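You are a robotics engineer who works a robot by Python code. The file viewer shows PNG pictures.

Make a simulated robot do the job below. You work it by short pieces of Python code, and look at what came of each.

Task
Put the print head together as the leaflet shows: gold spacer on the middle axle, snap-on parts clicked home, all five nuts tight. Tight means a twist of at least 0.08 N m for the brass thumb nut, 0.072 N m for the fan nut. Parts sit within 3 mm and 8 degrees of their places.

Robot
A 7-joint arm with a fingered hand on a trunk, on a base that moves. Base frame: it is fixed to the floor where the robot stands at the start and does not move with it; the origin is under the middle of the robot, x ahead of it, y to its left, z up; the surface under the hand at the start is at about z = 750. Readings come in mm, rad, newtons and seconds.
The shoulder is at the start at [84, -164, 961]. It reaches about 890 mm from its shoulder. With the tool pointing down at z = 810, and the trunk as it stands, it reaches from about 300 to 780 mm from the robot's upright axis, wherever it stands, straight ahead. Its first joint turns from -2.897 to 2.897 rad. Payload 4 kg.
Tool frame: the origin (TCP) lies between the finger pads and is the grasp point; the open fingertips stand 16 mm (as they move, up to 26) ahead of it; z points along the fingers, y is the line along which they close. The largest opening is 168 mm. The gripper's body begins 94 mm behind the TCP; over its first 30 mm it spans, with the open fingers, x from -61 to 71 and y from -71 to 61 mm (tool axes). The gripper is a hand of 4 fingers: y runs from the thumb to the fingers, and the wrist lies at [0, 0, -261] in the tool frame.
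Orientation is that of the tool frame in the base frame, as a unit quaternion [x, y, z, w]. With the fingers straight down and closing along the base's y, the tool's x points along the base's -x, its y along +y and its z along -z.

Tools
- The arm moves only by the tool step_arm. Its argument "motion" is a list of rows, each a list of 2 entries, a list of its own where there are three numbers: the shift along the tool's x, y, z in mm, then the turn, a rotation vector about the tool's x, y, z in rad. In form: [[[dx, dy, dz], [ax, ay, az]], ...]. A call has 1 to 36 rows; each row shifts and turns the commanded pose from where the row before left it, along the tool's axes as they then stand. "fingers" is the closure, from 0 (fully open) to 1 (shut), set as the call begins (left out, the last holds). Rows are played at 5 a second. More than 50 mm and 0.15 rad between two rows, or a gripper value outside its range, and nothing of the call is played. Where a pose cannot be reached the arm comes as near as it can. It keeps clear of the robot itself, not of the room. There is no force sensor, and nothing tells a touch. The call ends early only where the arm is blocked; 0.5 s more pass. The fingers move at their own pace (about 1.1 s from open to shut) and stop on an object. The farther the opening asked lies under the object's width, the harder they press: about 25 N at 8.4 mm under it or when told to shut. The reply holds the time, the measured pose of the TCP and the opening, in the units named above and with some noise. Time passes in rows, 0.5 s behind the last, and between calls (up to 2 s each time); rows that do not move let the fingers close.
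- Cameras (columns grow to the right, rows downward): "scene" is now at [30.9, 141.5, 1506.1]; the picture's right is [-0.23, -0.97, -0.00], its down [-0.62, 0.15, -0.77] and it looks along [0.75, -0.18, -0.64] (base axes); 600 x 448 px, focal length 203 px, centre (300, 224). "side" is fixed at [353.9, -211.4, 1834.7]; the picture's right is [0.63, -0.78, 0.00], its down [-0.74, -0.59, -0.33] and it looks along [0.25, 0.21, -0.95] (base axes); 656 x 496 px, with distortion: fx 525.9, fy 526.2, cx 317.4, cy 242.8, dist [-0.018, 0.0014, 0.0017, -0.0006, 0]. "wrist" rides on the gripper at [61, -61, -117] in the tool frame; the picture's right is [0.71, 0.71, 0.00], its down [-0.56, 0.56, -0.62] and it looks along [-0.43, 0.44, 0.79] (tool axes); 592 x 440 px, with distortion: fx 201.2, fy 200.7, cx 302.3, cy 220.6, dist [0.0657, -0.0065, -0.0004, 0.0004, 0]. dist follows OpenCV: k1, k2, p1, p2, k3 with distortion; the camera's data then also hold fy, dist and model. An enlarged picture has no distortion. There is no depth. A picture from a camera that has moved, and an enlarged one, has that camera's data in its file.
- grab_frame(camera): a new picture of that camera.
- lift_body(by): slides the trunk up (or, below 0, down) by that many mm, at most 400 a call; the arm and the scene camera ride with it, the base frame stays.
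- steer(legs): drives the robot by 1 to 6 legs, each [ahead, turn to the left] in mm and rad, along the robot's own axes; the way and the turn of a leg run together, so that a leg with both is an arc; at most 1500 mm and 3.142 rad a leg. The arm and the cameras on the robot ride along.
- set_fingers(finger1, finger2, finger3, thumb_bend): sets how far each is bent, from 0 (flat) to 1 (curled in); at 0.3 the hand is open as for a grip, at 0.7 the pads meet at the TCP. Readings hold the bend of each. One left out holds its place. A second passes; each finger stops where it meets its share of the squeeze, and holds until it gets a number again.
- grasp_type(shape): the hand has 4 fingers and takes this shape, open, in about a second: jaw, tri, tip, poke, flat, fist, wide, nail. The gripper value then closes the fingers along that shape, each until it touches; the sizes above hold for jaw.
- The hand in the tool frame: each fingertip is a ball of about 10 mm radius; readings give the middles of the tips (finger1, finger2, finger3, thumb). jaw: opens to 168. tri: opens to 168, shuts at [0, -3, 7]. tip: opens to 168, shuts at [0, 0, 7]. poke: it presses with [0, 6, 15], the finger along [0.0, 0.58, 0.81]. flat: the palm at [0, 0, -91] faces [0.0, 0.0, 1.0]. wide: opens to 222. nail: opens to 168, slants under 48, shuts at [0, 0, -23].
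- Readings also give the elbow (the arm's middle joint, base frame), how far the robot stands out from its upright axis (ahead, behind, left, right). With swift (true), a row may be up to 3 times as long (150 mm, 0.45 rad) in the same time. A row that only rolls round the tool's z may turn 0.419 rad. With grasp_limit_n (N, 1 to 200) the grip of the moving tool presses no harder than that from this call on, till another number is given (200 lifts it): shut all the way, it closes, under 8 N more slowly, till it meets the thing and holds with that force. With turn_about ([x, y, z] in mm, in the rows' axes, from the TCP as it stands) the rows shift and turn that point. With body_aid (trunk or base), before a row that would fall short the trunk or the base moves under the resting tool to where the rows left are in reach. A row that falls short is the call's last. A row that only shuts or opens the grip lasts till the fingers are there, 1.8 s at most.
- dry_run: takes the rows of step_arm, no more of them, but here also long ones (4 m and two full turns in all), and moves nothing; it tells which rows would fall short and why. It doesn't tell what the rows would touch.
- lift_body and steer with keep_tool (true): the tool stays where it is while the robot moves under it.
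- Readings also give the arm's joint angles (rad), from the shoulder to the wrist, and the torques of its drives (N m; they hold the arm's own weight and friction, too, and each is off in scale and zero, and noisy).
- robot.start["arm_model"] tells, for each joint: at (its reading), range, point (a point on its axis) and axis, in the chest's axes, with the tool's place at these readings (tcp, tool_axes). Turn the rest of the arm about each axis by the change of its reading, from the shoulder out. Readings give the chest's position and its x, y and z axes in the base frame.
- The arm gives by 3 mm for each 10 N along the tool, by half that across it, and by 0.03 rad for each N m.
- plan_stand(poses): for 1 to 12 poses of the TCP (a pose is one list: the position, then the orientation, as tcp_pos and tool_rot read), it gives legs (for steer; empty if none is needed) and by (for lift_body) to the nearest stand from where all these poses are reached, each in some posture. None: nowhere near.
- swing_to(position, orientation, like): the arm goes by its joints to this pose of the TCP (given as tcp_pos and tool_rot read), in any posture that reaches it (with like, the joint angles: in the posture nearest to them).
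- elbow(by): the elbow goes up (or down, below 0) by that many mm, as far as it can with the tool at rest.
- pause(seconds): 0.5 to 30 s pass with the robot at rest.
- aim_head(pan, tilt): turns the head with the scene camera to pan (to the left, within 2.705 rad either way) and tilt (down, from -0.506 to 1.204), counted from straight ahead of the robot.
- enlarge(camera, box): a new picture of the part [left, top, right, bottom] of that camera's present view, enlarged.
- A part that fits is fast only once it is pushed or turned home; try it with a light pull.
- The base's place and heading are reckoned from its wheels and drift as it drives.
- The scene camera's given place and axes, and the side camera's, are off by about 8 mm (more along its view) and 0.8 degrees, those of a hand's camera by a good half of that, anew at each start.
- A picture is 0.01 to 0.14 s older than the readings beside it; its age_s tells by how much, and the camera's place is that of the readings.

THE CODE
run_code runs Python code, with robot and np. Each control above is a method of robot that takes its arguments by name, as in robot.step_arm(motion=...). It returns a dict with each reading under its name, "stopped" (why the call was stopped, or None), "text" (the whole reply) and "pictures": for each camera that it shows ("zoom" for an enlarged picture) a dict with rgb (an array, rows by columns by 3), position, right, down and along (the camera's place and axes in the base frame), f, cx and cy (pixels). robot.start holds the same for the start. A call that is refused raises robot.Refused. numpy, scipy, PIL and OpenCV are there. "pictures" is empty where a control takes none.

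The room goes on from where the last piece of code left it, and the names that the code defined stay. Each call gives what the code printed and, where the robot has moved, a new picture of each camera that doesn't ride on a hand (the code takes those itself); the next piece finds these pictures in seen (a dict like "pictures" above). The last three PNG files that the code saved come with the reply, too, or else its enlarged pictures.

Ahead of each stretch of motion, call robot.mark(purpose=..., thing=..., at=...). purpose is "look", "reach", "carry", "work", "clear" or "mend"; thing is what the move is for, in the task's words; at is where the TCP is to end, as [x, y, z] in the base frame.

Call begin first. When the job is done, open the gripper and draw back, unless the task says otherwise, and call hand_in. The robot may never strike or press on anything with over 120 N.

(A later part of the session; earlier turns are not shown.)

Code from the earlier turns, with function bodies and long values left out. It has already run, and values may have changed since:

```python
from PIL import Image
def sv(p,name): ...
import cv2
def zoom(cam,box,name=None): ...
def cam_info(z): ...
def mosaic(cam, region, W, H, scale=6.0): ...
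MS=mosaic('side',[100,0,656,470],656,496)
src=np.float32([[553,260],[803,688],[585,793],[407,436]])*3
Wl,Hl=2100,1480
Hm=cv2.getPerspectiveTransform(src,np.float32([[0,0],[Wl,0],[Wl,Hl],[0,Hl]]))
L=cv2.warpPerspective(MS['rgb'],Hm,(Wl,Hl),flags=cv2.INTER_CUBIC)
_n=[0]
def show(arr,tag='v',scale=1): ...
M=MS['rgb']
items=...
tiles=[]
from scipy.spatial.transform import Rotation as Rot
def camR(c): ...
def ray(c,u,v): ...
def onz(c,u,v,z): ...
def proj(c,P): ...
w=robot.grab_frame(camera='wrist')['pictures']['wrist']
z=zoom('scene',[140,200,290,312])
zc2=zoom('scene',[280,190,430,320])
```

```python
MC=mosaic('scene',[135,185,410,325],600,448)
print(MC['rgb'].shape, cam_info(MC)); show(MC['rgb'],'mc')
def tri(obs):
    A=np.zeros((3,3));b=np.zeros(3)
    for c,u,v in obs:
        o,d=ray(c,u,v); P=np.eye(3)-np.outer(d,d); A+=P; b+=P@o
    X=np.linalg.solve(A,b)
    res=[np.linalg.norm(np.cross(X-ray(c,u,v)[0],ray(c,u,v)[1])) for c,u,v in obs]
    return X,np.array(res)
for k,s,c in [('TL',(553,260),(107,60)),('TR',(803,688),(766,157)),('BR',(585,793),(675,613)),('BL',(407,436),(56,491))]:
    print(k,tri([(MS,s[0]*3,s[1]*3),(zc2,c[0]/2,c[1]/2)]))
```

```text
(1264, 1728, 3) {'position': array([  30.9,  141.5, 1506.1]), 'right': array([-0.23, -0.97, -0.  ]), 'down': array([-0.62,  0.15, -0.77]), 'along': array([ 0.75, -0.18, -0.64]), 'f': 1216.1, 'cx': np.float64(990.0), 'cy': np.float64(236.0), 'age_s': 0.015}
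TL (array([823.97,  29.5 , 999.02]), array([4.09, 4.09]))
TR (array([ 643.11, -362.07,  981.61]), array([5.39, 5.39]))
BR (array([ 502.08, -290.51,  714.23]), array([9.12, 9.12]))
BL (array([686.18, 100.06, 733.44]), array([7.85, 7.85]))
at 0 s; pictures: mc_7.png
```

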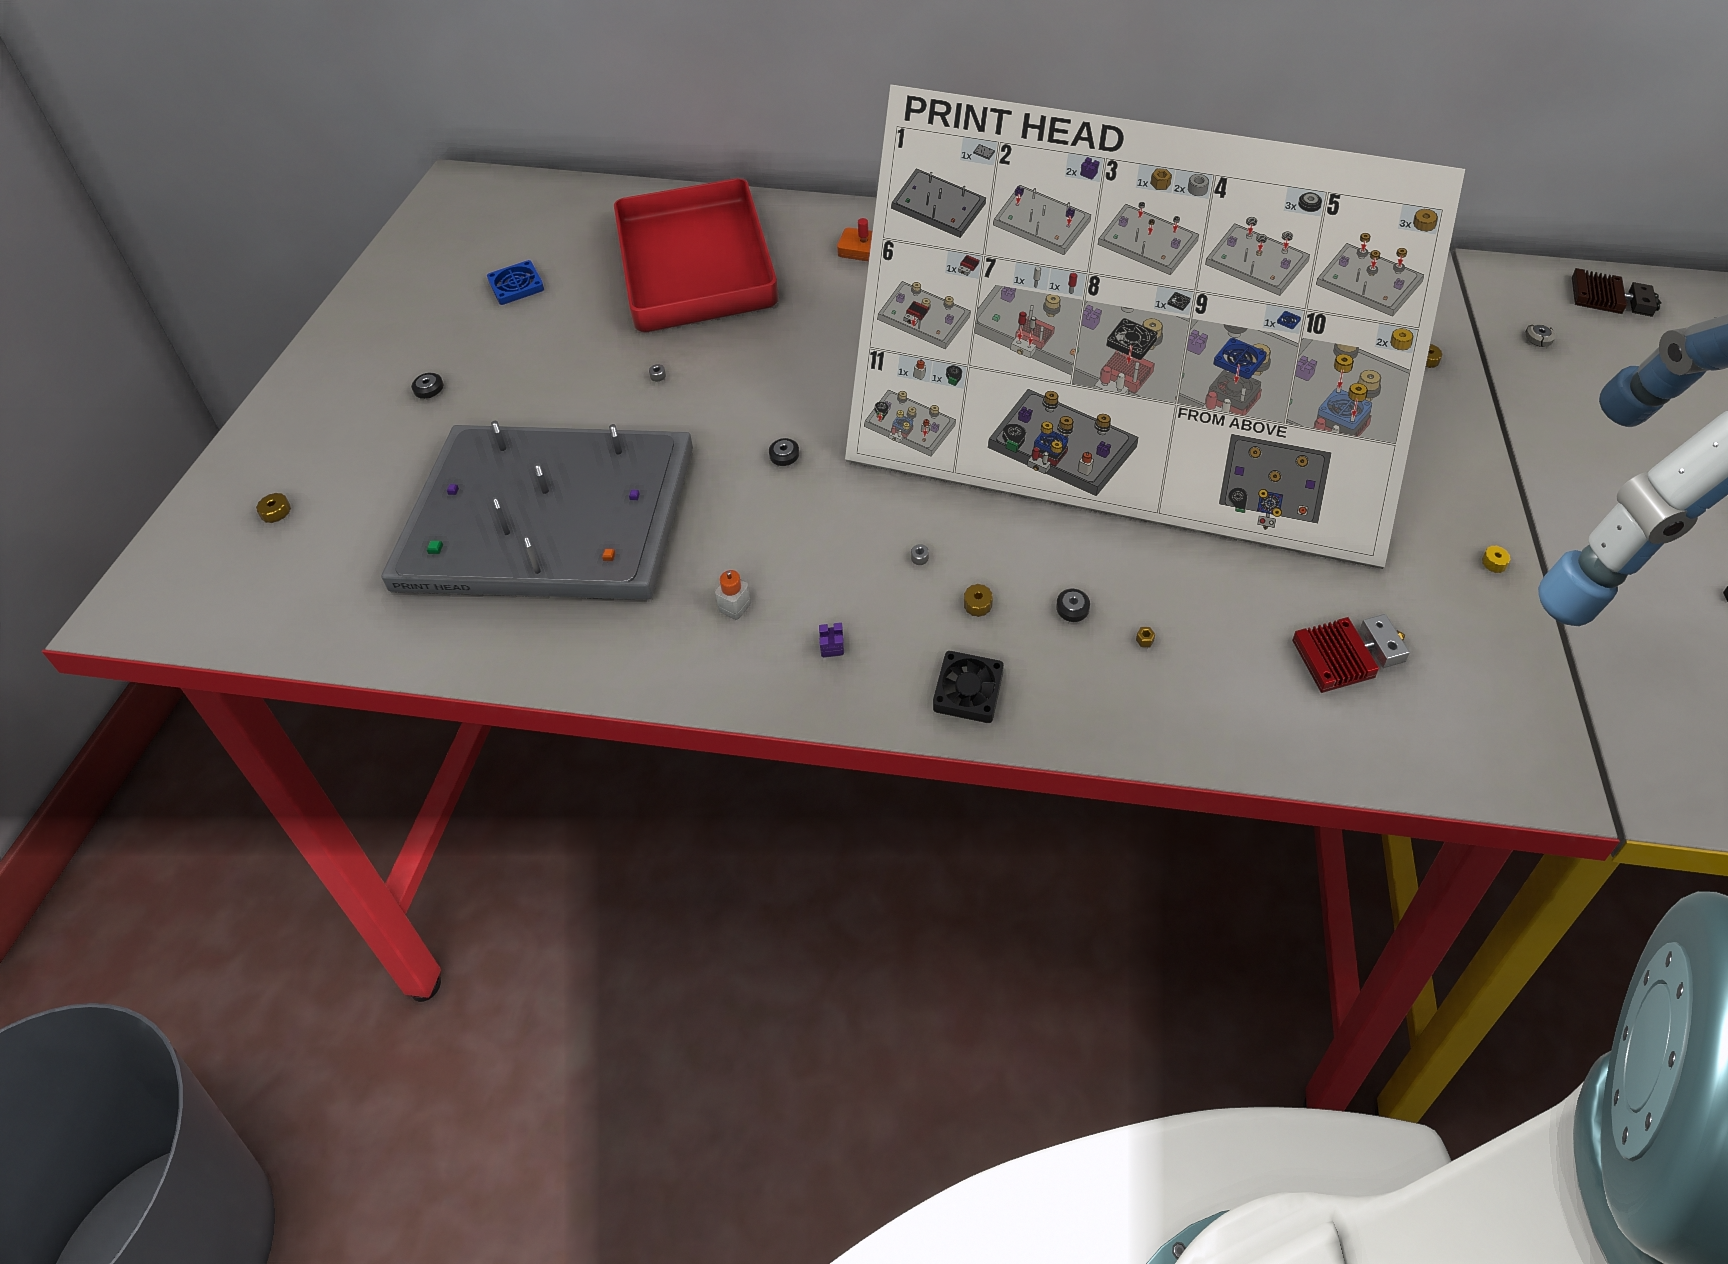

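```python
z=zoom('side',[0,330,330,496]); show(z['rgb'],'body',2)
zb=zoom('scene',[220,300,600,448]); show(zb['rgb'],'body',2)
for zz in (820,860,900):
    print(zz,[onz(MC,u,v,zz)[:2] for u,v in [(830,1263),(1000,1175),(1150,1123),(1300,1107),(1430,1125)]])
    print('   ',[onz(MS,u*3,v*3,zz)[:2] for u,v in [(0,768),(100,840),(160,905),(197,975)]])
for zz in (150,200,250): print(zz,[onz(MS,u*3,v*3,zz)[:2] for u,v in [(85,812),(165,737),(380,915)]])
print('legs',onz(MC,425,995,0),onz(MC,1330,1105,60), 'bin',onz(MC,150,1020,300))
q=[0,1,0,0]
P={'plate':(670,318),'brass1':(716,519),'guard':(949,358),'pin':(935,25),'blower':(875,-122),'clip2':(843,-259),'fn2':(825,-348),'b3':(689,-438),'fn1':(479,-380),'hot':(430,-226),'fan':(460,31)}
r=robot.plan_stand(poses=[[x,y,775]+q for x,y in P.values()]); print(r['text'])
```

```text
820 [array([169.28, 180.95]), array([182.61, 101.06]), array([185.73,  27.66]), array([175.4 , -43.73]), array([ 154.77, -100.22])]
    [array([154.37, 153.63]), array([167.71,  34.61]), array([162.07, -47.22]), array([ 140.85, -112.89])]
860 [array([161.21, 178.65]), array([173.77, 103.42]), array([176.7,  34.3]), array([166.98, -32.93]), array([147.54, -86.13])]
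    [array([162.24, 139.24]), array([175.05,  24.91]), array([169.63, -53.7 ]), array([ 149.25, -116.77])]
900 [array([153.15, 176.35]), array([164.92, 105.78]), array([167.67,  40.93]), array([158.55, -22.13]), array([140.32, -72.04])]
    [array([170.1 , 124.85]), array([182.39,  15.21]), array([177.19, -60.17]), array([ 157.64, -120.65])]
150 [array([ 59.44, 244.16]), array([219.19, 226.58]), array([ 232.27, -205.03])]
200 [array([ 68.18, 230.64]), array([223.19, 213.58]), array([ 235.88, -205.21])]
250 [array([ 76.92, 217.12]), array([227.19, 200.58]), array([ 239.49, -205.4 ])]
legs [667.66 634.93   0.  ] [ 330.14 -278.87   60.  ] bin [575.39 768.57 300.  ]
legs: None
by: None
at 0 s; pictures: scene, side, body_8.png, body_9.png
```

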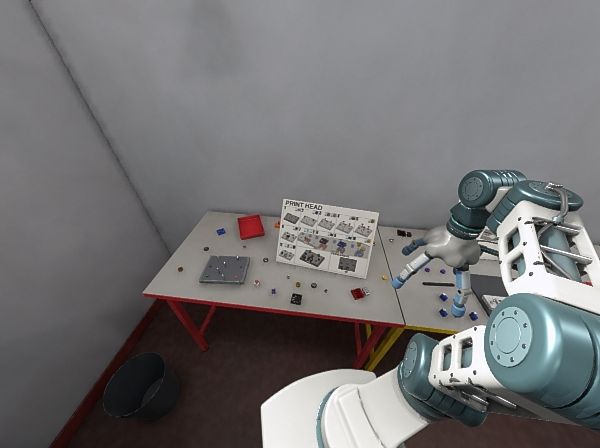

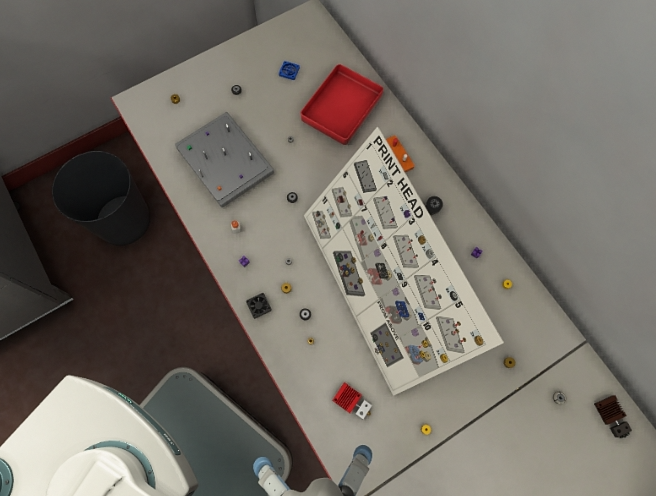

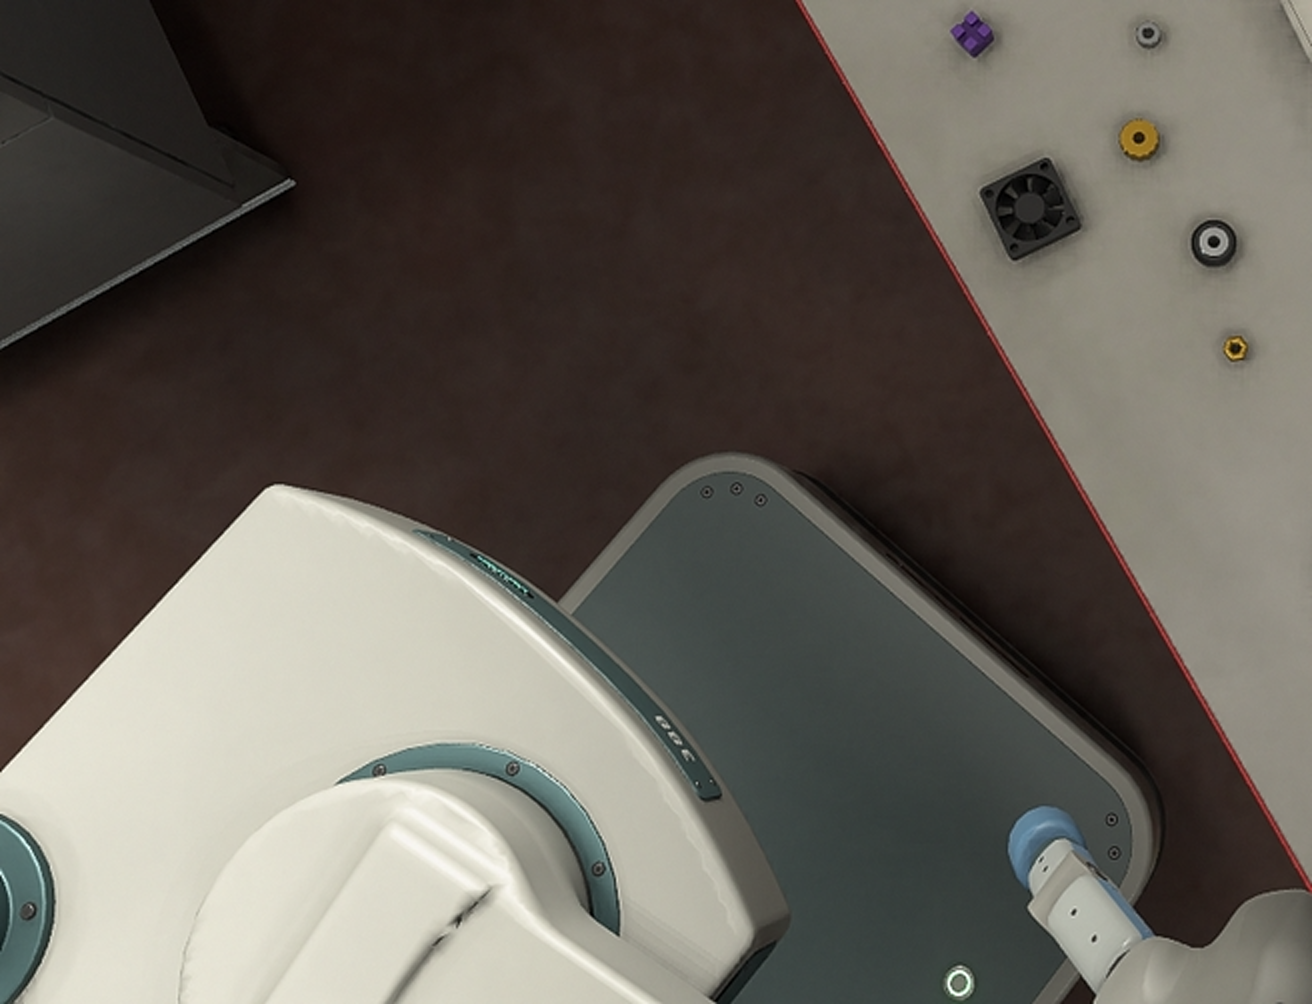

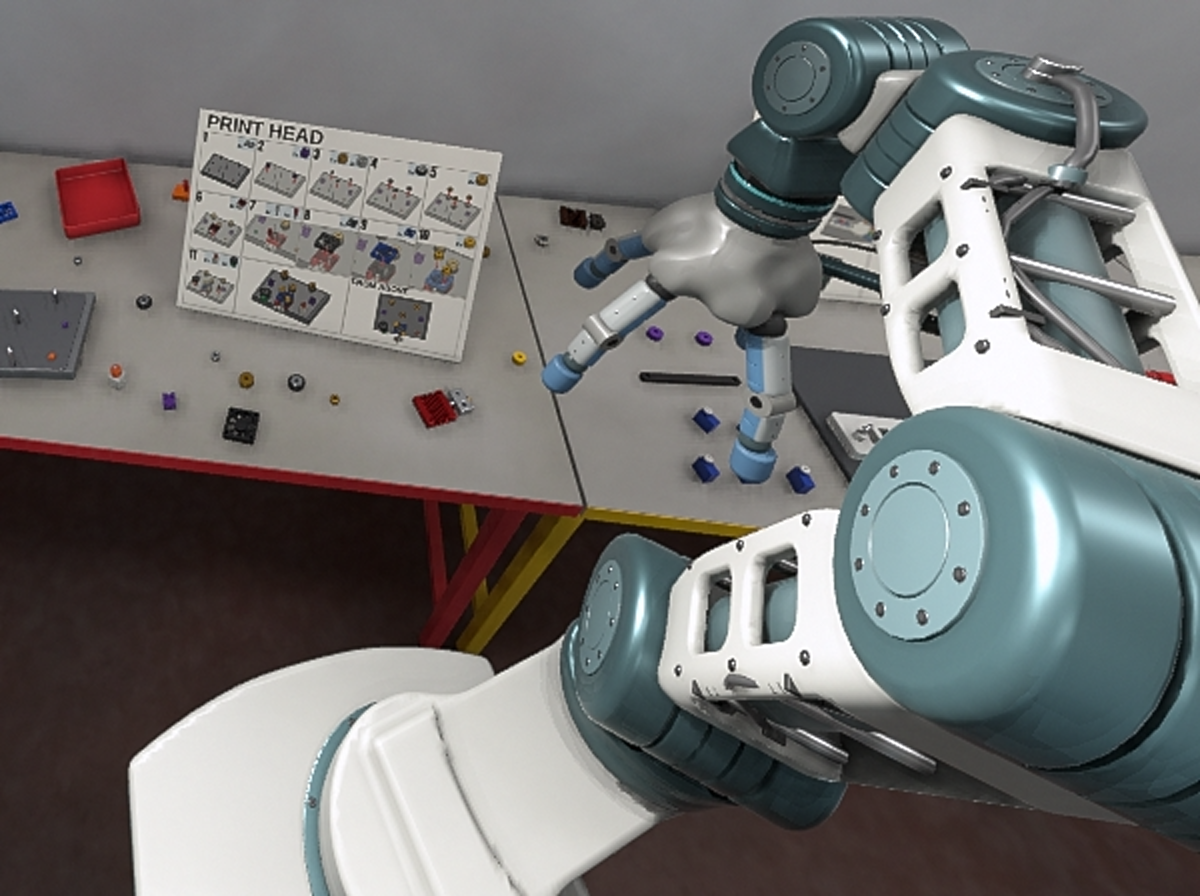

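```python
MW=mosaic('wrist',[50,100,370,300],592,440)
print(MW['rgb'].shape, cam_info(MW)); show(MW['rgb'],'mw')
r=robot.enlarge(camera='wrist',box=[250,200,350,274]); print({k:v for k,v in r.items() if k!='pictures'})
```

```text
(1288, 2250, 3) {'position': array([ 209.5, -336.6, 1189.6]), 'right': array([-0.71,  0.71,  0.  ]), 'down': array([0.56, 0.56, 0.61]), 'along': array([ 0.43,  0.43, -0.79]), 'f': 1262.9, 'cx': np.float64(1497.8975900758535), 'cy': np.float64(747.5840632901069), 'age_s': 0.016}
{'stopped': None, 'text': '5.95 times; it has an f, cx and cy of its own', '5.95 times; it has an f, cx and cy of its own': ''}
at 0 s; pictures: none, as the robot has not moved
```

```python
show(MW['rgb'][300:1288,100:2050],'mw')
```

```text
at 0 s; pictures: mw_11.png
```

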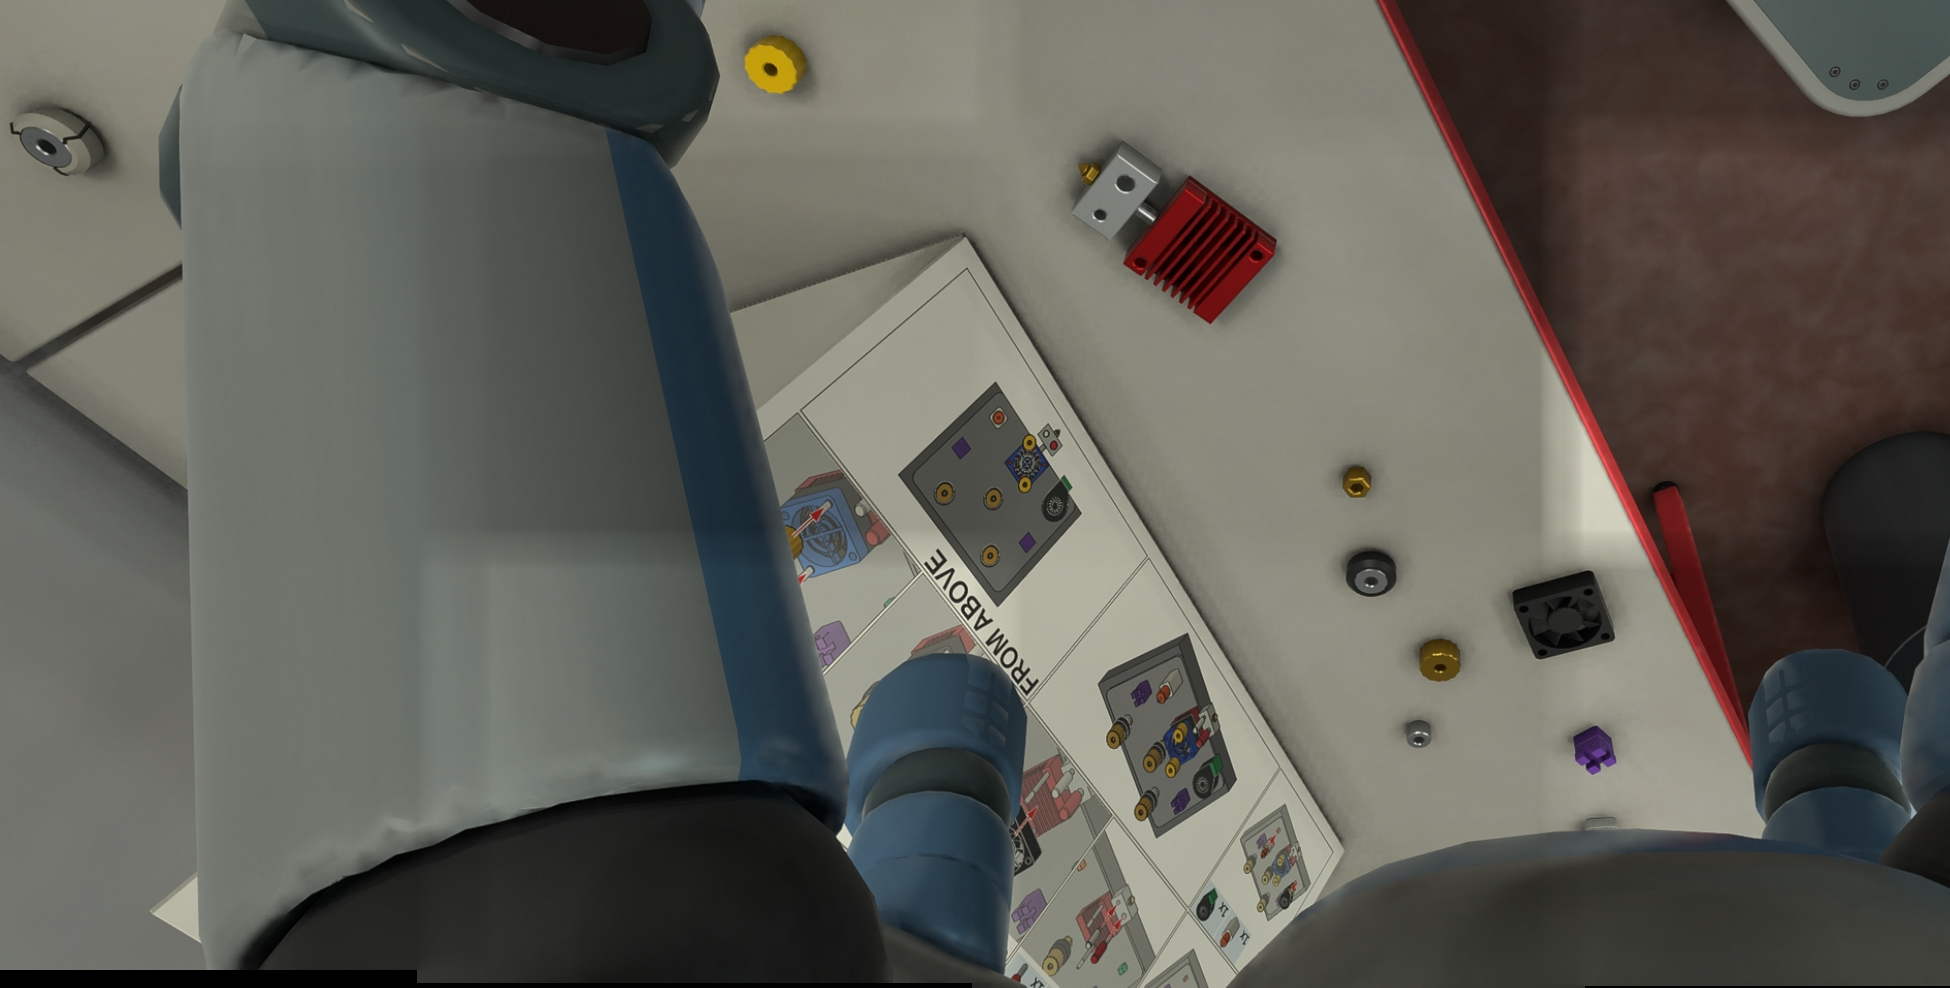

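```python
from scipy.optimize import least_squares, minimize
from scipy.ndimage import map_coordinates, gaussian_filter
def patch(c,X,half=15,ppm=10,ang=0):
    n=int(2*half*ppm); g=(np.arange(n)+0.5)/ppm-half
    a,b=np.meshgrid(g,g)   # image right = -y, up = +x  (ang=0)
    dx,dy=-b,-a
    ca,sa=np.cos(ang),np.sin(ang)
    P=np.c_[(X[0]+ca*dx-sa*dy).ravel(),(X[1]+sa*dx+ca*dy).ravel(),np.full(n*n,X[2])]
    uv=proj(c,P).astype(np.float32)-0.5
    return cv2.remap(np.asarray(c['rgb']).astype(np.uint8),uv[:,0].reshape(n,n),uv[:,1].reshape(n,n),cv2.INTER_CUBIC)
def pxy(X0,P,half,ppm):
    P=np.atleast_2d(P); return np.c_[(-(P[:,1]-X0[1])+half)*ppm-0.5,(-(P[:,0]-X0[0])+half)*ppm-0.5]
def fitcirc(c,X,r,search=2.0,dr=0.5,ppm=10,sig=1.5,sign=0,arc=None):
    half=r+search+dr+2
    p=patch(c,X,half,ppm).astype(np.float32)
    gx=np.stack([gaussian_filter(p[...,i],sig,order=(0,1)) for i in range(3)],-1)
    gy=np.stack([gaussian_filter(p[...,i],sig,order=(1,0)) for i in range(3)],-1)
    th=np.linspace(0,2*np.pi,72,endpoint=False) if arc is None else np.linspace(arc[0],arc[1],60)
    ux,uy=-np.sin(th),-np.cos(th)
    def sc(q):
        cx=(half-q[1])*ppm-0.5; cy=(half-q[0])*ppm-0.5
        x=cx+q[2]*ppm*ux; y=cy+q[2]*ppm*uy
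        g=np.stack([map_coordinates(gx[...,i],[y,x],order=1)*ux+map_coordinates(gy[...,i],[y,x],order=1)*uy for i in range(3)],-1)
        m=np.linalg.norm(g,axis=1) if sign==0 else np.maximum(sign*g.sum(1),0)
        return np.mean(np.sqrt(m+1e-3))
    best=max(((sc([a,b,rr]),a,b,rr) for a in np.arange(-search,search+.01,0.3) for b in np.arange(-search,search+.01,0.3) for rr in ([r] if dr==0 else np.arange(r-dr,r+dr+.01,0.25))))
    if dr==0:
        o=minimize(lambda q:-sc([q[0],q[1],r]),best[1:3],method='Nelder-Mead',options=dict(xatol=.01,fatol=1e-5,initial_simplex=np.array(best[1:3])+np.r_[[[0,0]],np.eye(2)*.15])); q=[*o.x,r]
    else:
        o=minimize(lambda q:-sc(q),best[1:],method='Nelder-Mead',options=dict(xatol=.01,fatol=1e-5,initial_simplex=np.array(best[1:])+np.r_[[[0,0,0]],np.eye(3)*.15])); q=o.x
    return np.array([X[0]+q[0],X[1]+q[1],X[2]]),q[2],-o.fun
def tile(c,X,r,label='',half=14,ppm=8):
    t=patch(c,X,half,ppm).copy(); m=int(half*ppm)
    for rr in np.atleast_1d(r):
        for a in np.linspace(0,2*np.pi,24,endpoint=False): cv2.circle(t,(int(round(m-.5+rr*ppm*np.cos(a))),int(round(m-.5+rr*ppm*np.sin(a)))),1,(0,255,255),-1)
    cv2.drawMarker(t,(m,m),(255,0,0),0,6); cv2.putText(t,label,(3,14),0,0.45,(255,255,255),1); return t
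def montage(ts,n):
    ts=list(ts)
    h=max(t.shape[0] for t in ts); w=max(t.shape[1] for t in ts)
    ts=[np.pad(t,((0,h-t.shape[0]),(0,w-t.shape[1]),(0,0))) for t in ts]
    while len(ts)%n: ts.append(np.zeros_like(ts[0]))
    return np.vstack([np.hstack(ts[i:i+n]) for i in range(0,len(ts),n)])
def fs(name,u,v):  # from parts montage pixel to mosaic pixel
    i=list(items).index(name); cu,cv_=items[name]
    return (cu*3-85+(u-(i%5)*340)/2, cv_*3-85+(v-(i//5)*340)/2)
def fh(u,v): return (1360+u/3,2270+v/3)
def fw(u,v): return (u+100,v+300)
F={ # name: (r, sign, z, side, scene, wrist)
'brass1':(3,1,762,fs('brass1',161,158),(271,503),None),
'brass2':(3,1,762,fs('brass2',1193,510),(978,595),fw(1440,666)),
'brass3':(3,1,762,fs('brass3',1202,854),None,None),
'fannut1':(2.5,1,762,fs('fannut1',855,855),(1497,555),fw(770,69)),
'fannut2':(2.5,1,762,fs('fannut2',1534,846),None,None),
'wheel1':(7.5,-1,760,fs('wheel1',508,155),(426,381),None),
'wheel2':(7.5,-1,760,fs('wheel2',1531,160),(784,447),None),
'wheel3':(7.5,-1,760,fs('wheel3',171,850),(1073,600),fw(1371,580)),
'other':(2.8,1,760,fs('other',1543,1192),(1541,330),fw(46,147)),
'spacer1':(3,1,760,fs('spacer1',1189,158),(656,369),None),
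'spacer2':(3,1,760,fs('spacer2',851,512),(919,550),fw(1419,738)),
'fanA':(2.4,1,760,fs('fan',1573,387),(950,656),fw(1603,637)),
'fanB':(2.4,1,760,fs('fan',1650,549),(997,663),fw(1588,592)),
'fanC':(2.4,1,760,fs('fan',1481,631),(990,709),fw(1523,609)),
'fanD':(2.4,1,760,fs('fan',1404,467),(941,701),fw(1542,653)),
'hotA':(2.4,1,762,fh(153,400),(1325,677),fw(1256,255)),
'hotB':(2.4,1,762,fh(565,326),(1343,623),fw(1140,262)),
'hotH':(3.5,1,762,fh(617,643),(1393,644),fw(1125,183)),
'hotT':(2.5,1,762,fh(707,508),(1380,624),fw(1100,215)),
}
OBS={}; ts=[]
for k,(r,sg,z,*uv) in F.items():
    for cn,c,p in zip(('side','scene','w0'),(MS,MC,MW),uv):
        if p is None: ts.append(np.zeros((192,192,3),np.uint8)); continue
        X=onz(c,*p,z); X2,r2,s=fitcirc(c,X,r,search=0.9,dr=0.5,sign=sg)
        OBS[(k,cn)]=proj(c,X2); ts.append(tile(c,X2,r2,f'{k} {cn} {r2:.2f}',half=12))
show(montage(ts,9),'fit')
```

```text
at 0 s; pictures: fit_12.png
```

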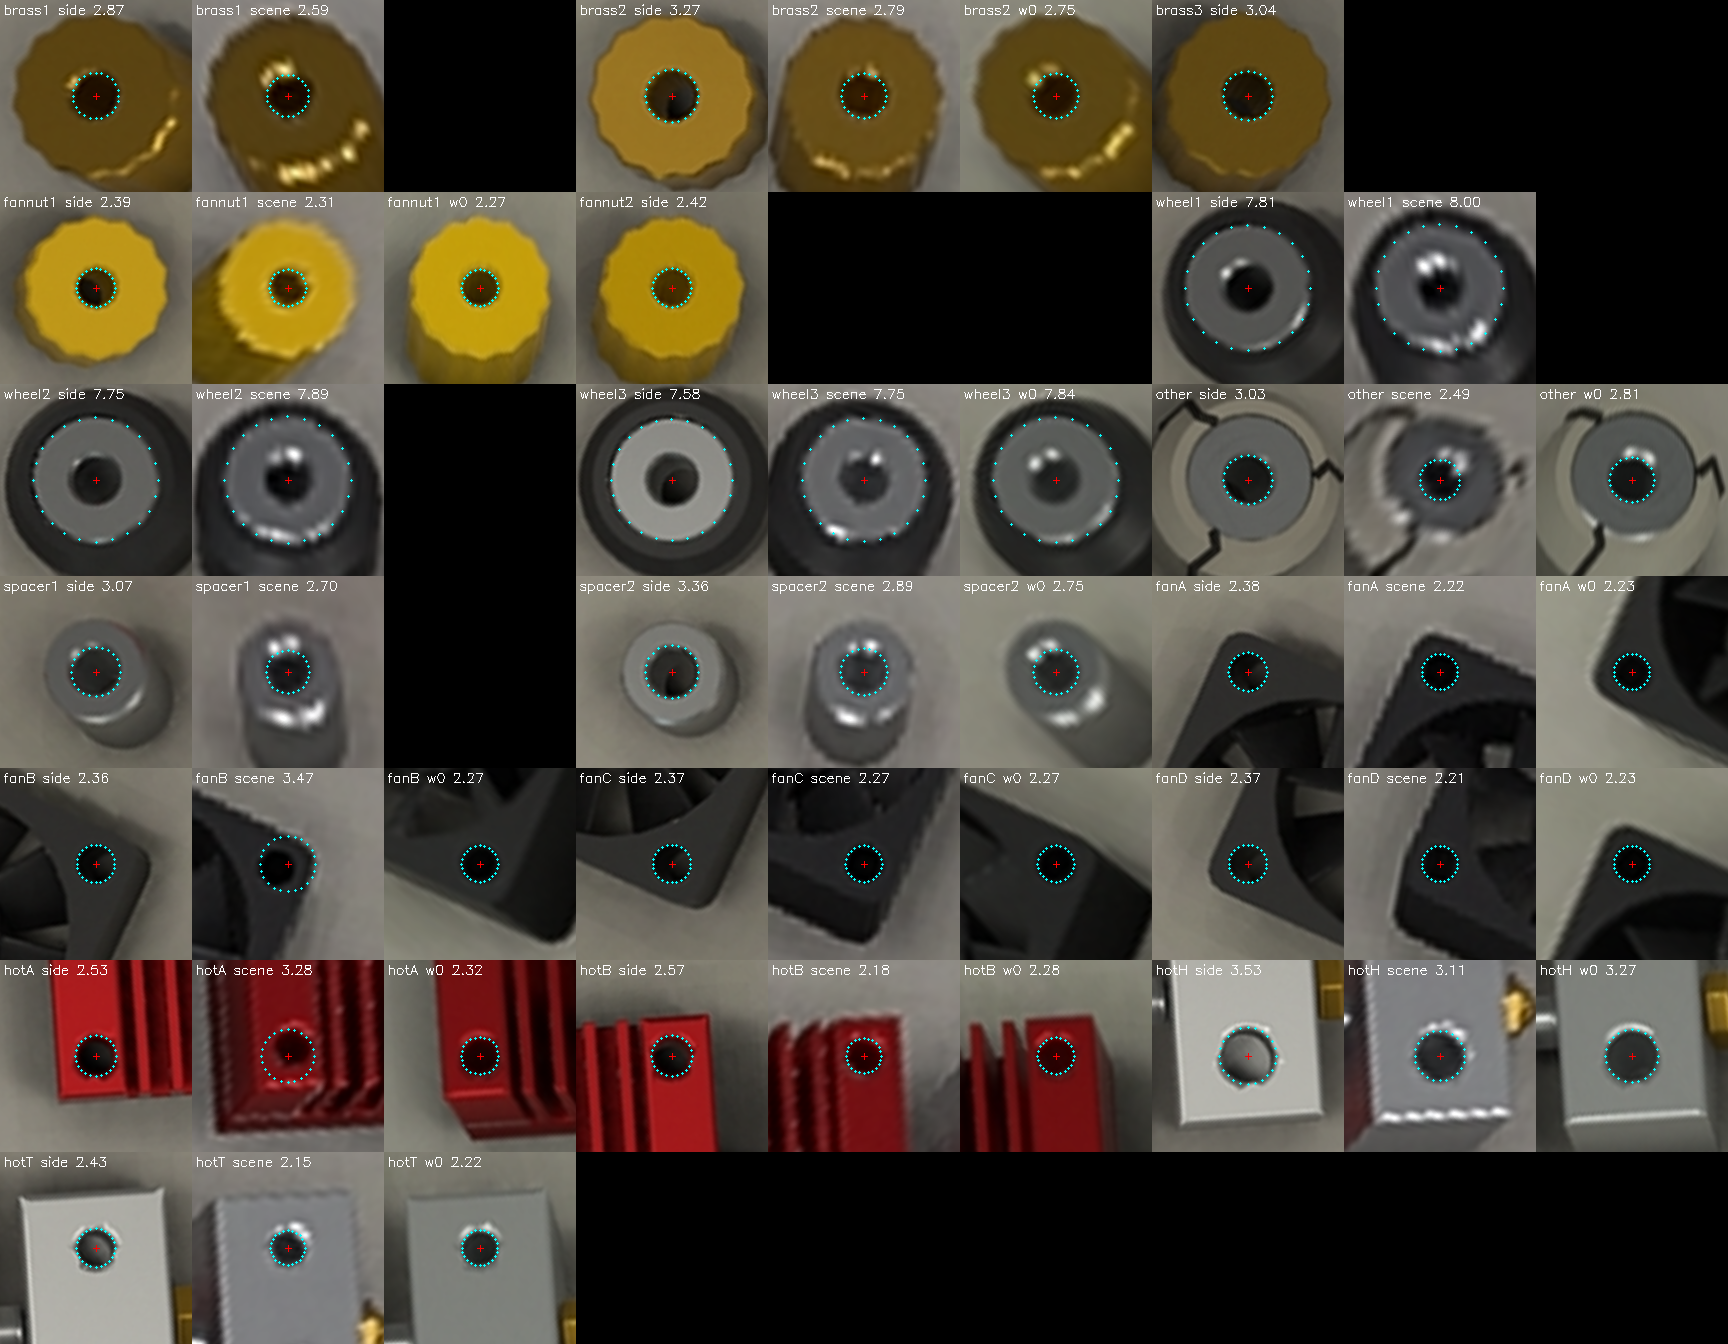

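```python
for k in [('fanB','scene'),('hotA','scene')]: OBS.pop(k)
# leaflet matches by patch correlation in rectified frames
Wl,Hl=1260,891
dst=np.float32([[0,0],[Wl,0],[Wl,Hl],[0,Hl]])
Hs=cv2.getPerspectiveTransform(np.float32([[553,260],[803,688],[585,793],[407,436]])*3,dst)
Hc=cv2.getPerspectiveTransform(np.float32([[891,85],[1464,169],[1385,567],[846,460]]),dst)
def g_(c,H): return cv2.cvtColor(cv2.warpPerspective(c['rgb'],H,(Wl,Hl),flags=cv2.INTER_CUBIC),cv2.COLOR_RGB2GRAY)
Ls=g_(MS,Hs)
def hp(H,p): return cv2.perspectiveTransform(np.array(p,np.float64).reshape(-1,1,2),H).reshape(-1,2)
pw=np.float32([fw(968,268),fw(801,411),fw(1147,558),fw(1331,851),fw(1280,770)])
ps=np.float32([[2054,450+1000],[2054,1020],[1252,1450],[44,1450],[444,1450]])*[Wl/2100,Hl/1480]
Hw,_=cv2.findHomography(np.r_[pw,[fw(1026,699)]],np.r_[ps,[[1252*Wl/2100,1020*Hl/1480]]])
pts=cv2.goodFeaturesToTrack(cv2.GaussianBlur(Ls,(0,0),3),45,0.02,90).reshape(-1,2).round().astype(int)
for cn,c,H in (('scene',MC,Hc),('w0',MW,Hw)):
    Lc=g_(c,H); n=0
    for i,(x,y) in enumerate(pts):
        h=32;s=14
        if x<h+s or y<h+s or x>Wl-h-s or y>Hl-h-s: continue
        m=cv2.matchTemplate(Lc[y-h-s:y+h+s,x-h-s:x+h+s],cv2.GaussianBlur(Ls,(0,0),1)[y-h:y+h,x-h:x+h],cv2.TM_CCOEFF_NORMED)
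        _,mx,_,(a,b)=cv2.minMaxLoc(m)
        if mx<0.85 or a in(0,2*s) or b in (0,2*s): continue
        da=(m[b,a-1]-m[b,a+1])/(2*(m[b,a-1]-2*m[b,a]+m[b,a+1])); db=(m[b-1,a]-m[b+1,a])/(2*(m[b-1,a]-2*m[b,a]+m[b+1,a]))
        OBS[(f'L{i}',cn)]=hp(np.linalg.inv(H),[x+a+da-s,y+b+db-s])[0]+0.5; OBS[(f'L{i}','side')]=hp(np.linalg.inv(Hs),[x,y])[0]+0.5; n+=1
    print(cn,n)
show(MC['rgb'][405:610,375:700],'pl',5)
show(montage([cv2.resize(MC['rgb'][y-40:y+40,x-40:x+40],None,fx=6,fy=6,interpolation=cv2.INTER_CUBIC) for x,y in [(515,281),(858,238),(731,593),(831,638),(1146,636),(440,165)]],3),'pl')
```

```text
scene 38
w0 12
at 0 s; pictures: pl_13.png, pl_14.png
```

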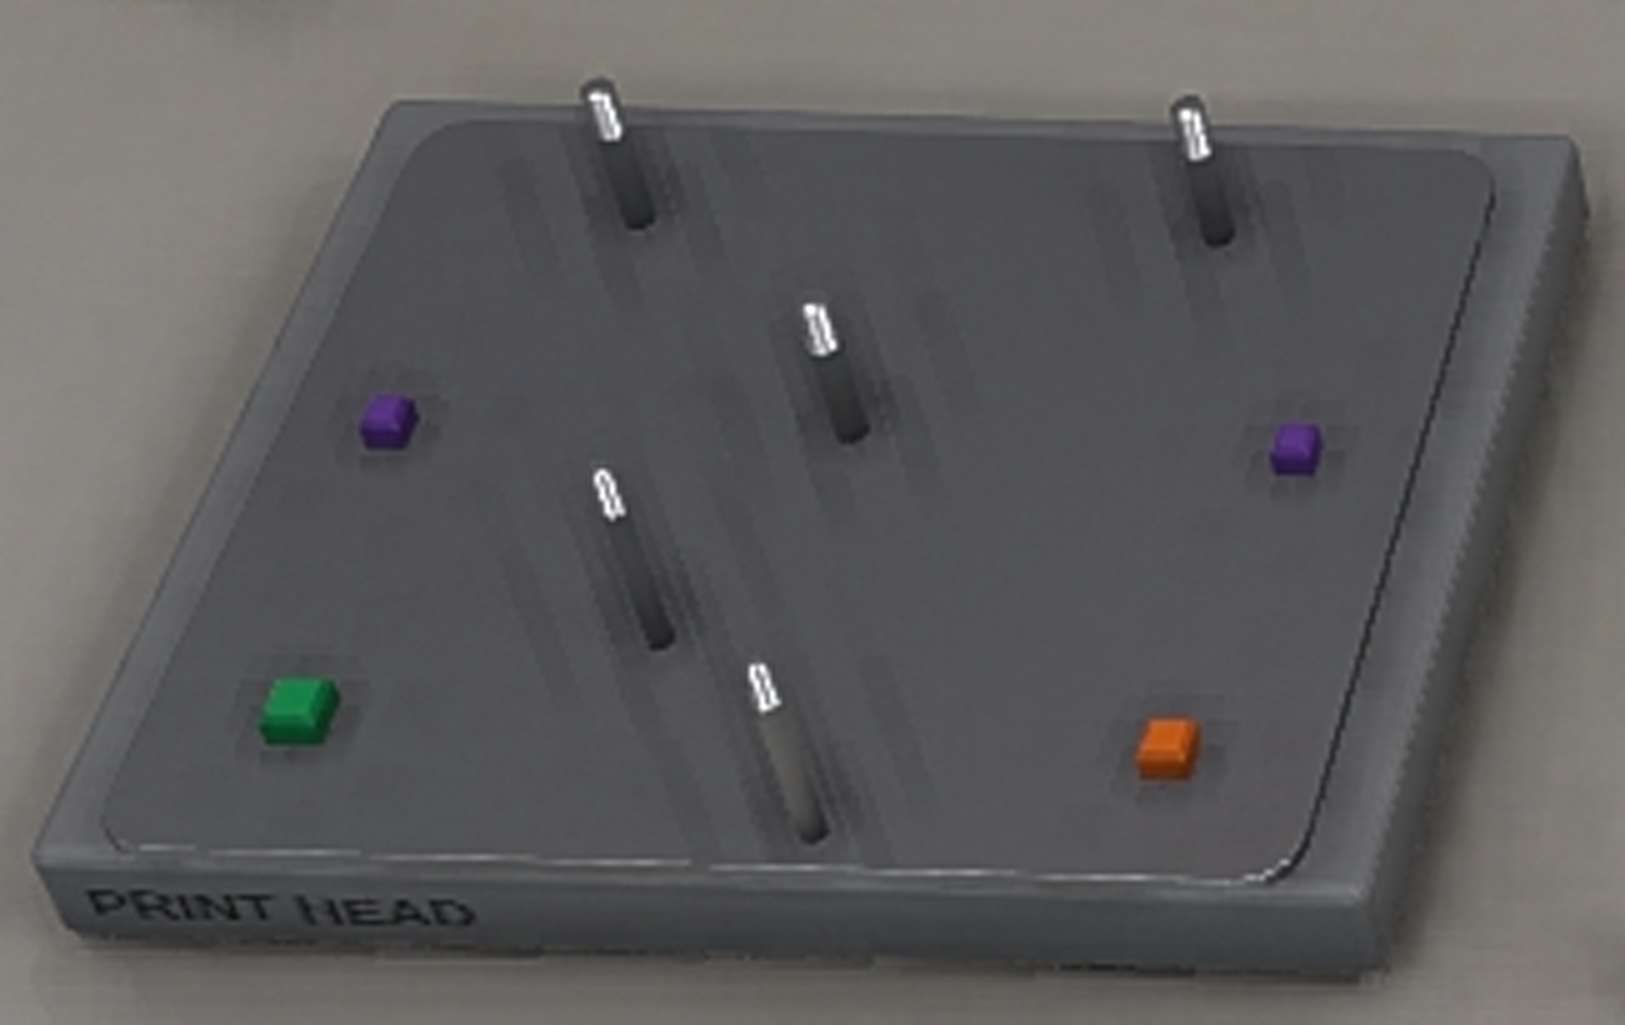

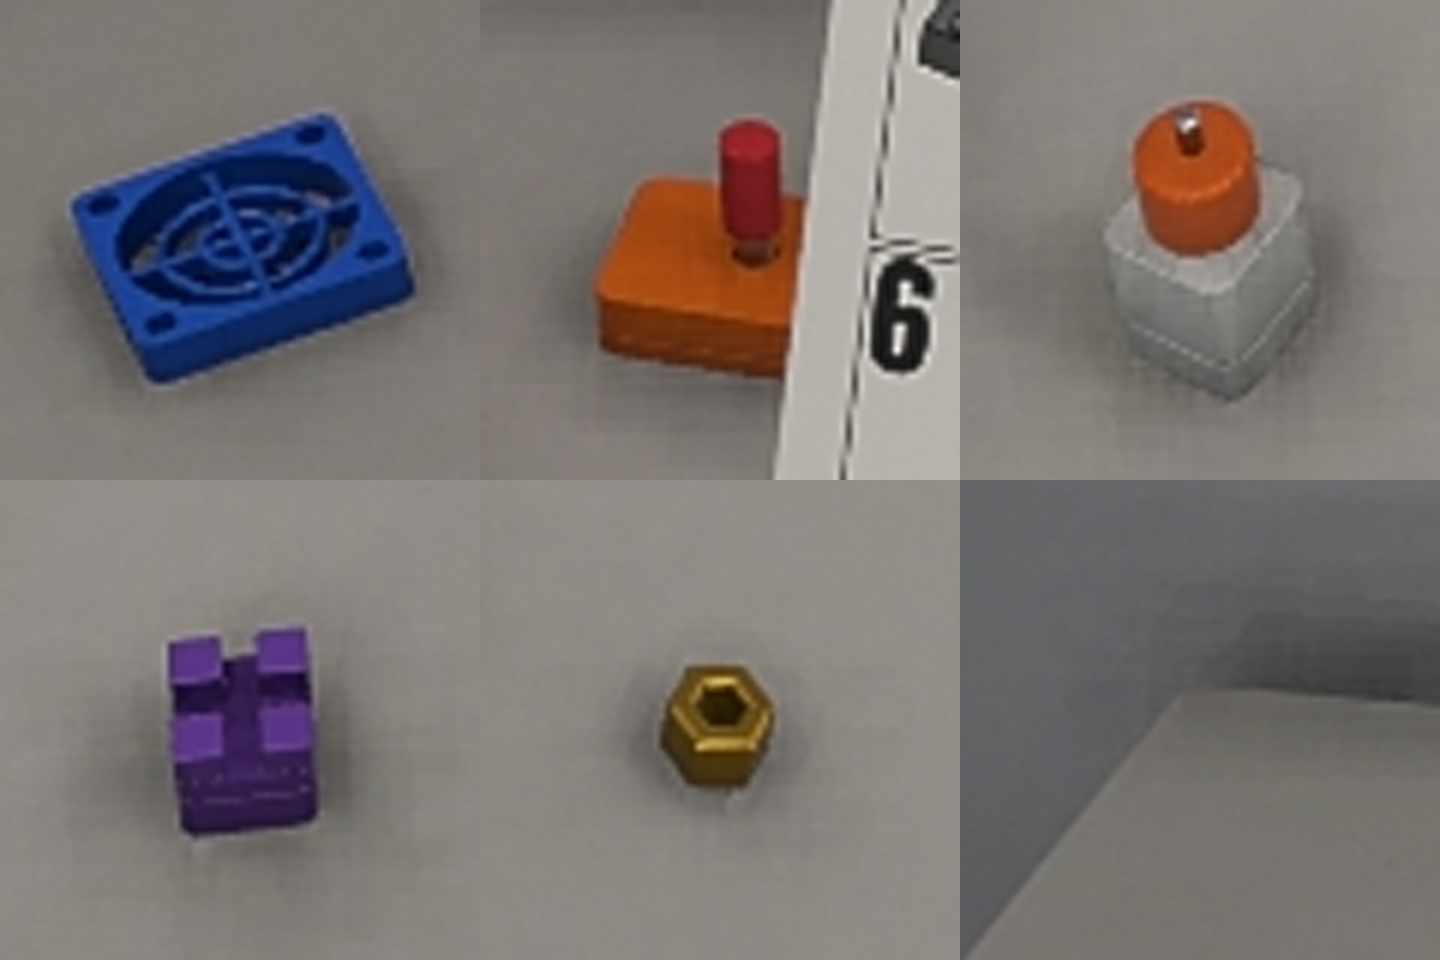

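```python
def fp(u,v): return np.array([430+u/2,660+v/2])
def fc(u,v): return np.array([375+u/5,405+v/5])
cs=[(515,281),(858,238),(731,593),(831,638),(1146,636),(440,165)]
def fc2(i,u,v): return np.array([cs[i][0]-40+(u-(i%3)*480)/6, cs[i][1]-40+(v-(i//3)*480)/6])
man={'pegL':(fp(431,314),fc(387,412)),'pegR':(fp(835,827),fc(1297,438)),'pegG':(fp(219,481),fc(298,698)),'pegO':(fp(578,966),fc(1169,737)),
'axLb':(fp(690,290),fc(638,217)),'axRb':(fp(958,624),fc(1218,234)),'axMb':(fp(648,568),fc(851,430)),'stAb':(fp(427,619),fc(660,638)),'stBb':(fp(377,834),fc(812,831)),
'gA':(fs('guard',803,76),fc2(0,103,204)),'gB':(fs('guard',950,120),fc2(0,310,133)),'gC':(fs('guard',897,244),fc2(0,371,249)),'gD':(fs('guard',749,201),fc2(0,160,323)),
'pinr':(fs('pinr',854,1158),fc2(1,750,141)),'pinrh':(fs('pinr',837,1220),fc2(1,754,251)),'probe':(fs('probe',153,467),fc2(2,1186,115)),
'gold':(fs('gold',510,852),fc2(4,720,706)),
'c1a':(fs('clip1',507,466),fc2(3,195,660)),'c1b':(fs('clip1',546,503),fc2(3,282,650)),'c1c':(fs('clip1',505,541),fc2(3,288,723)),'c1d':(fs('clip1',465,504),fc2(3,198,734)),
'TL':((553*3,260*3),(891,85)),'TR':((803*3,688*3),(1464,169)),'BR':((585*3,793*3),(1385,567)),'BL':((407*3,436*3),(846,460))}
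for k,(a,b) in man.items(): OBS[(k,'side')]=np.array(a,float); OBS[(k,'scene')]=np.array(b,float)
OBS[('gold','w0')]=np.array(fw(1356,487),float)
OBS[('BR','w0')]=np.array(fw(965,237),float)
def corr(c,d):
    # correction in camera frame: d[:3] mm, d[3:] rad
    R=camR(c); o=dict(c); R2=R@Rot.from_rotvec(d[3:]).as_matrix()
    o['position']=np.array(c['position'])+R@d[:3]; o['right'],o['down'],o['along']=R2.T; return o
CAM0={'side':MS,'scene':MC,'w0':MW}
groups=[['brass1','brass2'],['wheel1','wheel2','wheel3'],['spacer1','spacer2','gold'],['fanA','fanC','fanD','fanB'],['hotA','hotB'],['axLb','axRb','axMb','stAb','stBb'],['pegL','pegR'],['gA','gB','gC','gD'],['c1a','c1b','c1c','c1d']]
names=sorted({k for k,c in OBS if sum((k,cc) in OBS for cc in CAM0)>=2})
X0=np.array([tri([(CAM0[c],*OBS[(k,c)]) for c in CAM0 if (k,c) in OBS])[0] for k in names])
idx={k:i for i,k in enumerate(names)}
pri=np.r_[[4,4,7],[.008]*3,[4,4,7],[.008]*3,[2.5,2.5,4],[.005]*3]
def res(p):
    X=p[18:].reshape(-1,3); out=[p[:18]/pri]
    for j,cn in enumerate(CAM0):
        c=corr(CAM0[cn],p[6*j:6*j+6]); ks=[k for k in names if (k,cn) in OBS]
        e=proj(c,X[[idx[k] for k in ks]])-np.array([OBS[(k,cn)] for k in ks])
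        sg=np.array([2.5 if k in('TL','TR','BR','BL') else 0.5 for k in ks])
        out.append((e/sg[:,None]).ravel())
    for g in groups:
        z=X[[idx[k] for k in g],2]; out.append((z-z.mean())/0.2)
    return np.concatenate(out)
o=least_squares(res,np.r_[np.zeros(18),X0.ravel()],loss='soft_l1',x_scale='jac')
print(o.cost,len(o.fun)-len(o.x)); print(o.x[:18].reshape(3,6)*[1,1,1,57.3,57.3,57.3])
X=o.x[18:].reshape(-1,3); W0={k:X[idx[k]] for k in names}
for k in names:
    if k[0]!='L': print(k,W0[k])
D0=o.x[:18].reshape(3,6)
MSc=corr(MS,D0[0]); MCc=corr(MC,D0[1]); MWc=corr(MW,D0[2])
cov=np.linalg.inv(o.jac.T@o.jac); print(np.sqrt(np.diag(cov))[18+3*idx['axMb']:][:3])
```

```text
644.1439263184623 159
[[-2.87 -1.72  7.2   0.16  0.16  0.09]
 [ 0.75 -0.18 -4.48  0.31  0.65 -1.25]
 [-1.02 -0.35 -0.84  0.46  0.16  0.17]]
BL [682.31  92.17 745.15]
BR [ 495.82 -289.93  744.91]
TL [ 817.83   25.21 1008.95]
TR [ 632.24 -355.98 1008.53]
axLb [730.79 354.98 765.87]
axMb [680.49 320.53 765.87]
axRb [708.59 266.5  765.89]
brass1 [723.58 526.45 750.71]
brass2 [530.8   15.52 750.73]
c1a [524.48 128.   756.36]
c1b [523.64 117.93 756.36]
c1c [513.72 118.84 756.42]
c1d [514.44 129.05 756.41]
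fanA [487.21  44.63 749.97]
fanB [473.69  15.22 749.94]
fanC [444.57  28.72 750.11]
fanD [458.08  58.12 750.11]
fannut1 [ 483.81 -376.8   750.78]
gA [969.58 386.06 748.83]
gB [980.31 355.39 748.84]
gC [949.87 344.45 748.83]
gD [938.85 374.93 748.81]
gold [476.91 -94.56 748.56]
hotA [ 417.89 -205.44  752.08]
hotB [ 452.37 -235.73  752.09]
hotH [ 429.52 -260.55  752.07]
hotT [ 446.75 -259.42  752.03]
other [ 698.49 -551.14  750.72]
pegG [641.46 394.27 771.17]
pegL [693.62 387.46 771.23]
pegO [608.92 272.21 771.06]
pegR [660.24 253.94 771.26]
pinr [947.53  37.43 776.  ]
pinrh [947.34  37.35 752.97]
probe [565.99 187.96 781.35]
spacer1 [812.26 238.02 748.63]
spacer2 [579.38  49.74 748.65]
stAb [646.04 345.91 765.91]
stBb [606.74 322.4  765.9 ]
wheel1 [835.11 428.19 750.88]
wheel2 [699.69 139.53 750.89]
wheel3 [512.46 -50.99 750.85]
[5.11 5.78 5.  ]
at 0 s; pictures: none, as the robot has not moved
```

```python
for j,cn in enumerate(CAM0):
    c=corr(CAM0[cn],o.x[6*j:6*j+6]); ks=[k for k in names if (k,cn) in OBS]
    e=proj(c,X[[idx[k] for k in ks]])-np.array([OBS[(k,cn)] for k in ks])
    print(cn,[(k,tuple(np.round(v,1).tolist())) for k,v in zip(ks,e) if np.linalg.norm(v)>1.0])
print(o.status,o.nfev)
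```

```text
side []
scene [('BL', (-0.9, -0.5))]
w0 [('fanA', (-62.5, 15.4)), ('fanB', (-64.2, 16.4)), ('fanC', (64.4, -17.1)), ('fanD', (62.5, -16.3)), ('gold', (0.9, 0.6))]
2 79
at 0 s; pictures: none, as the robot has not moved
```

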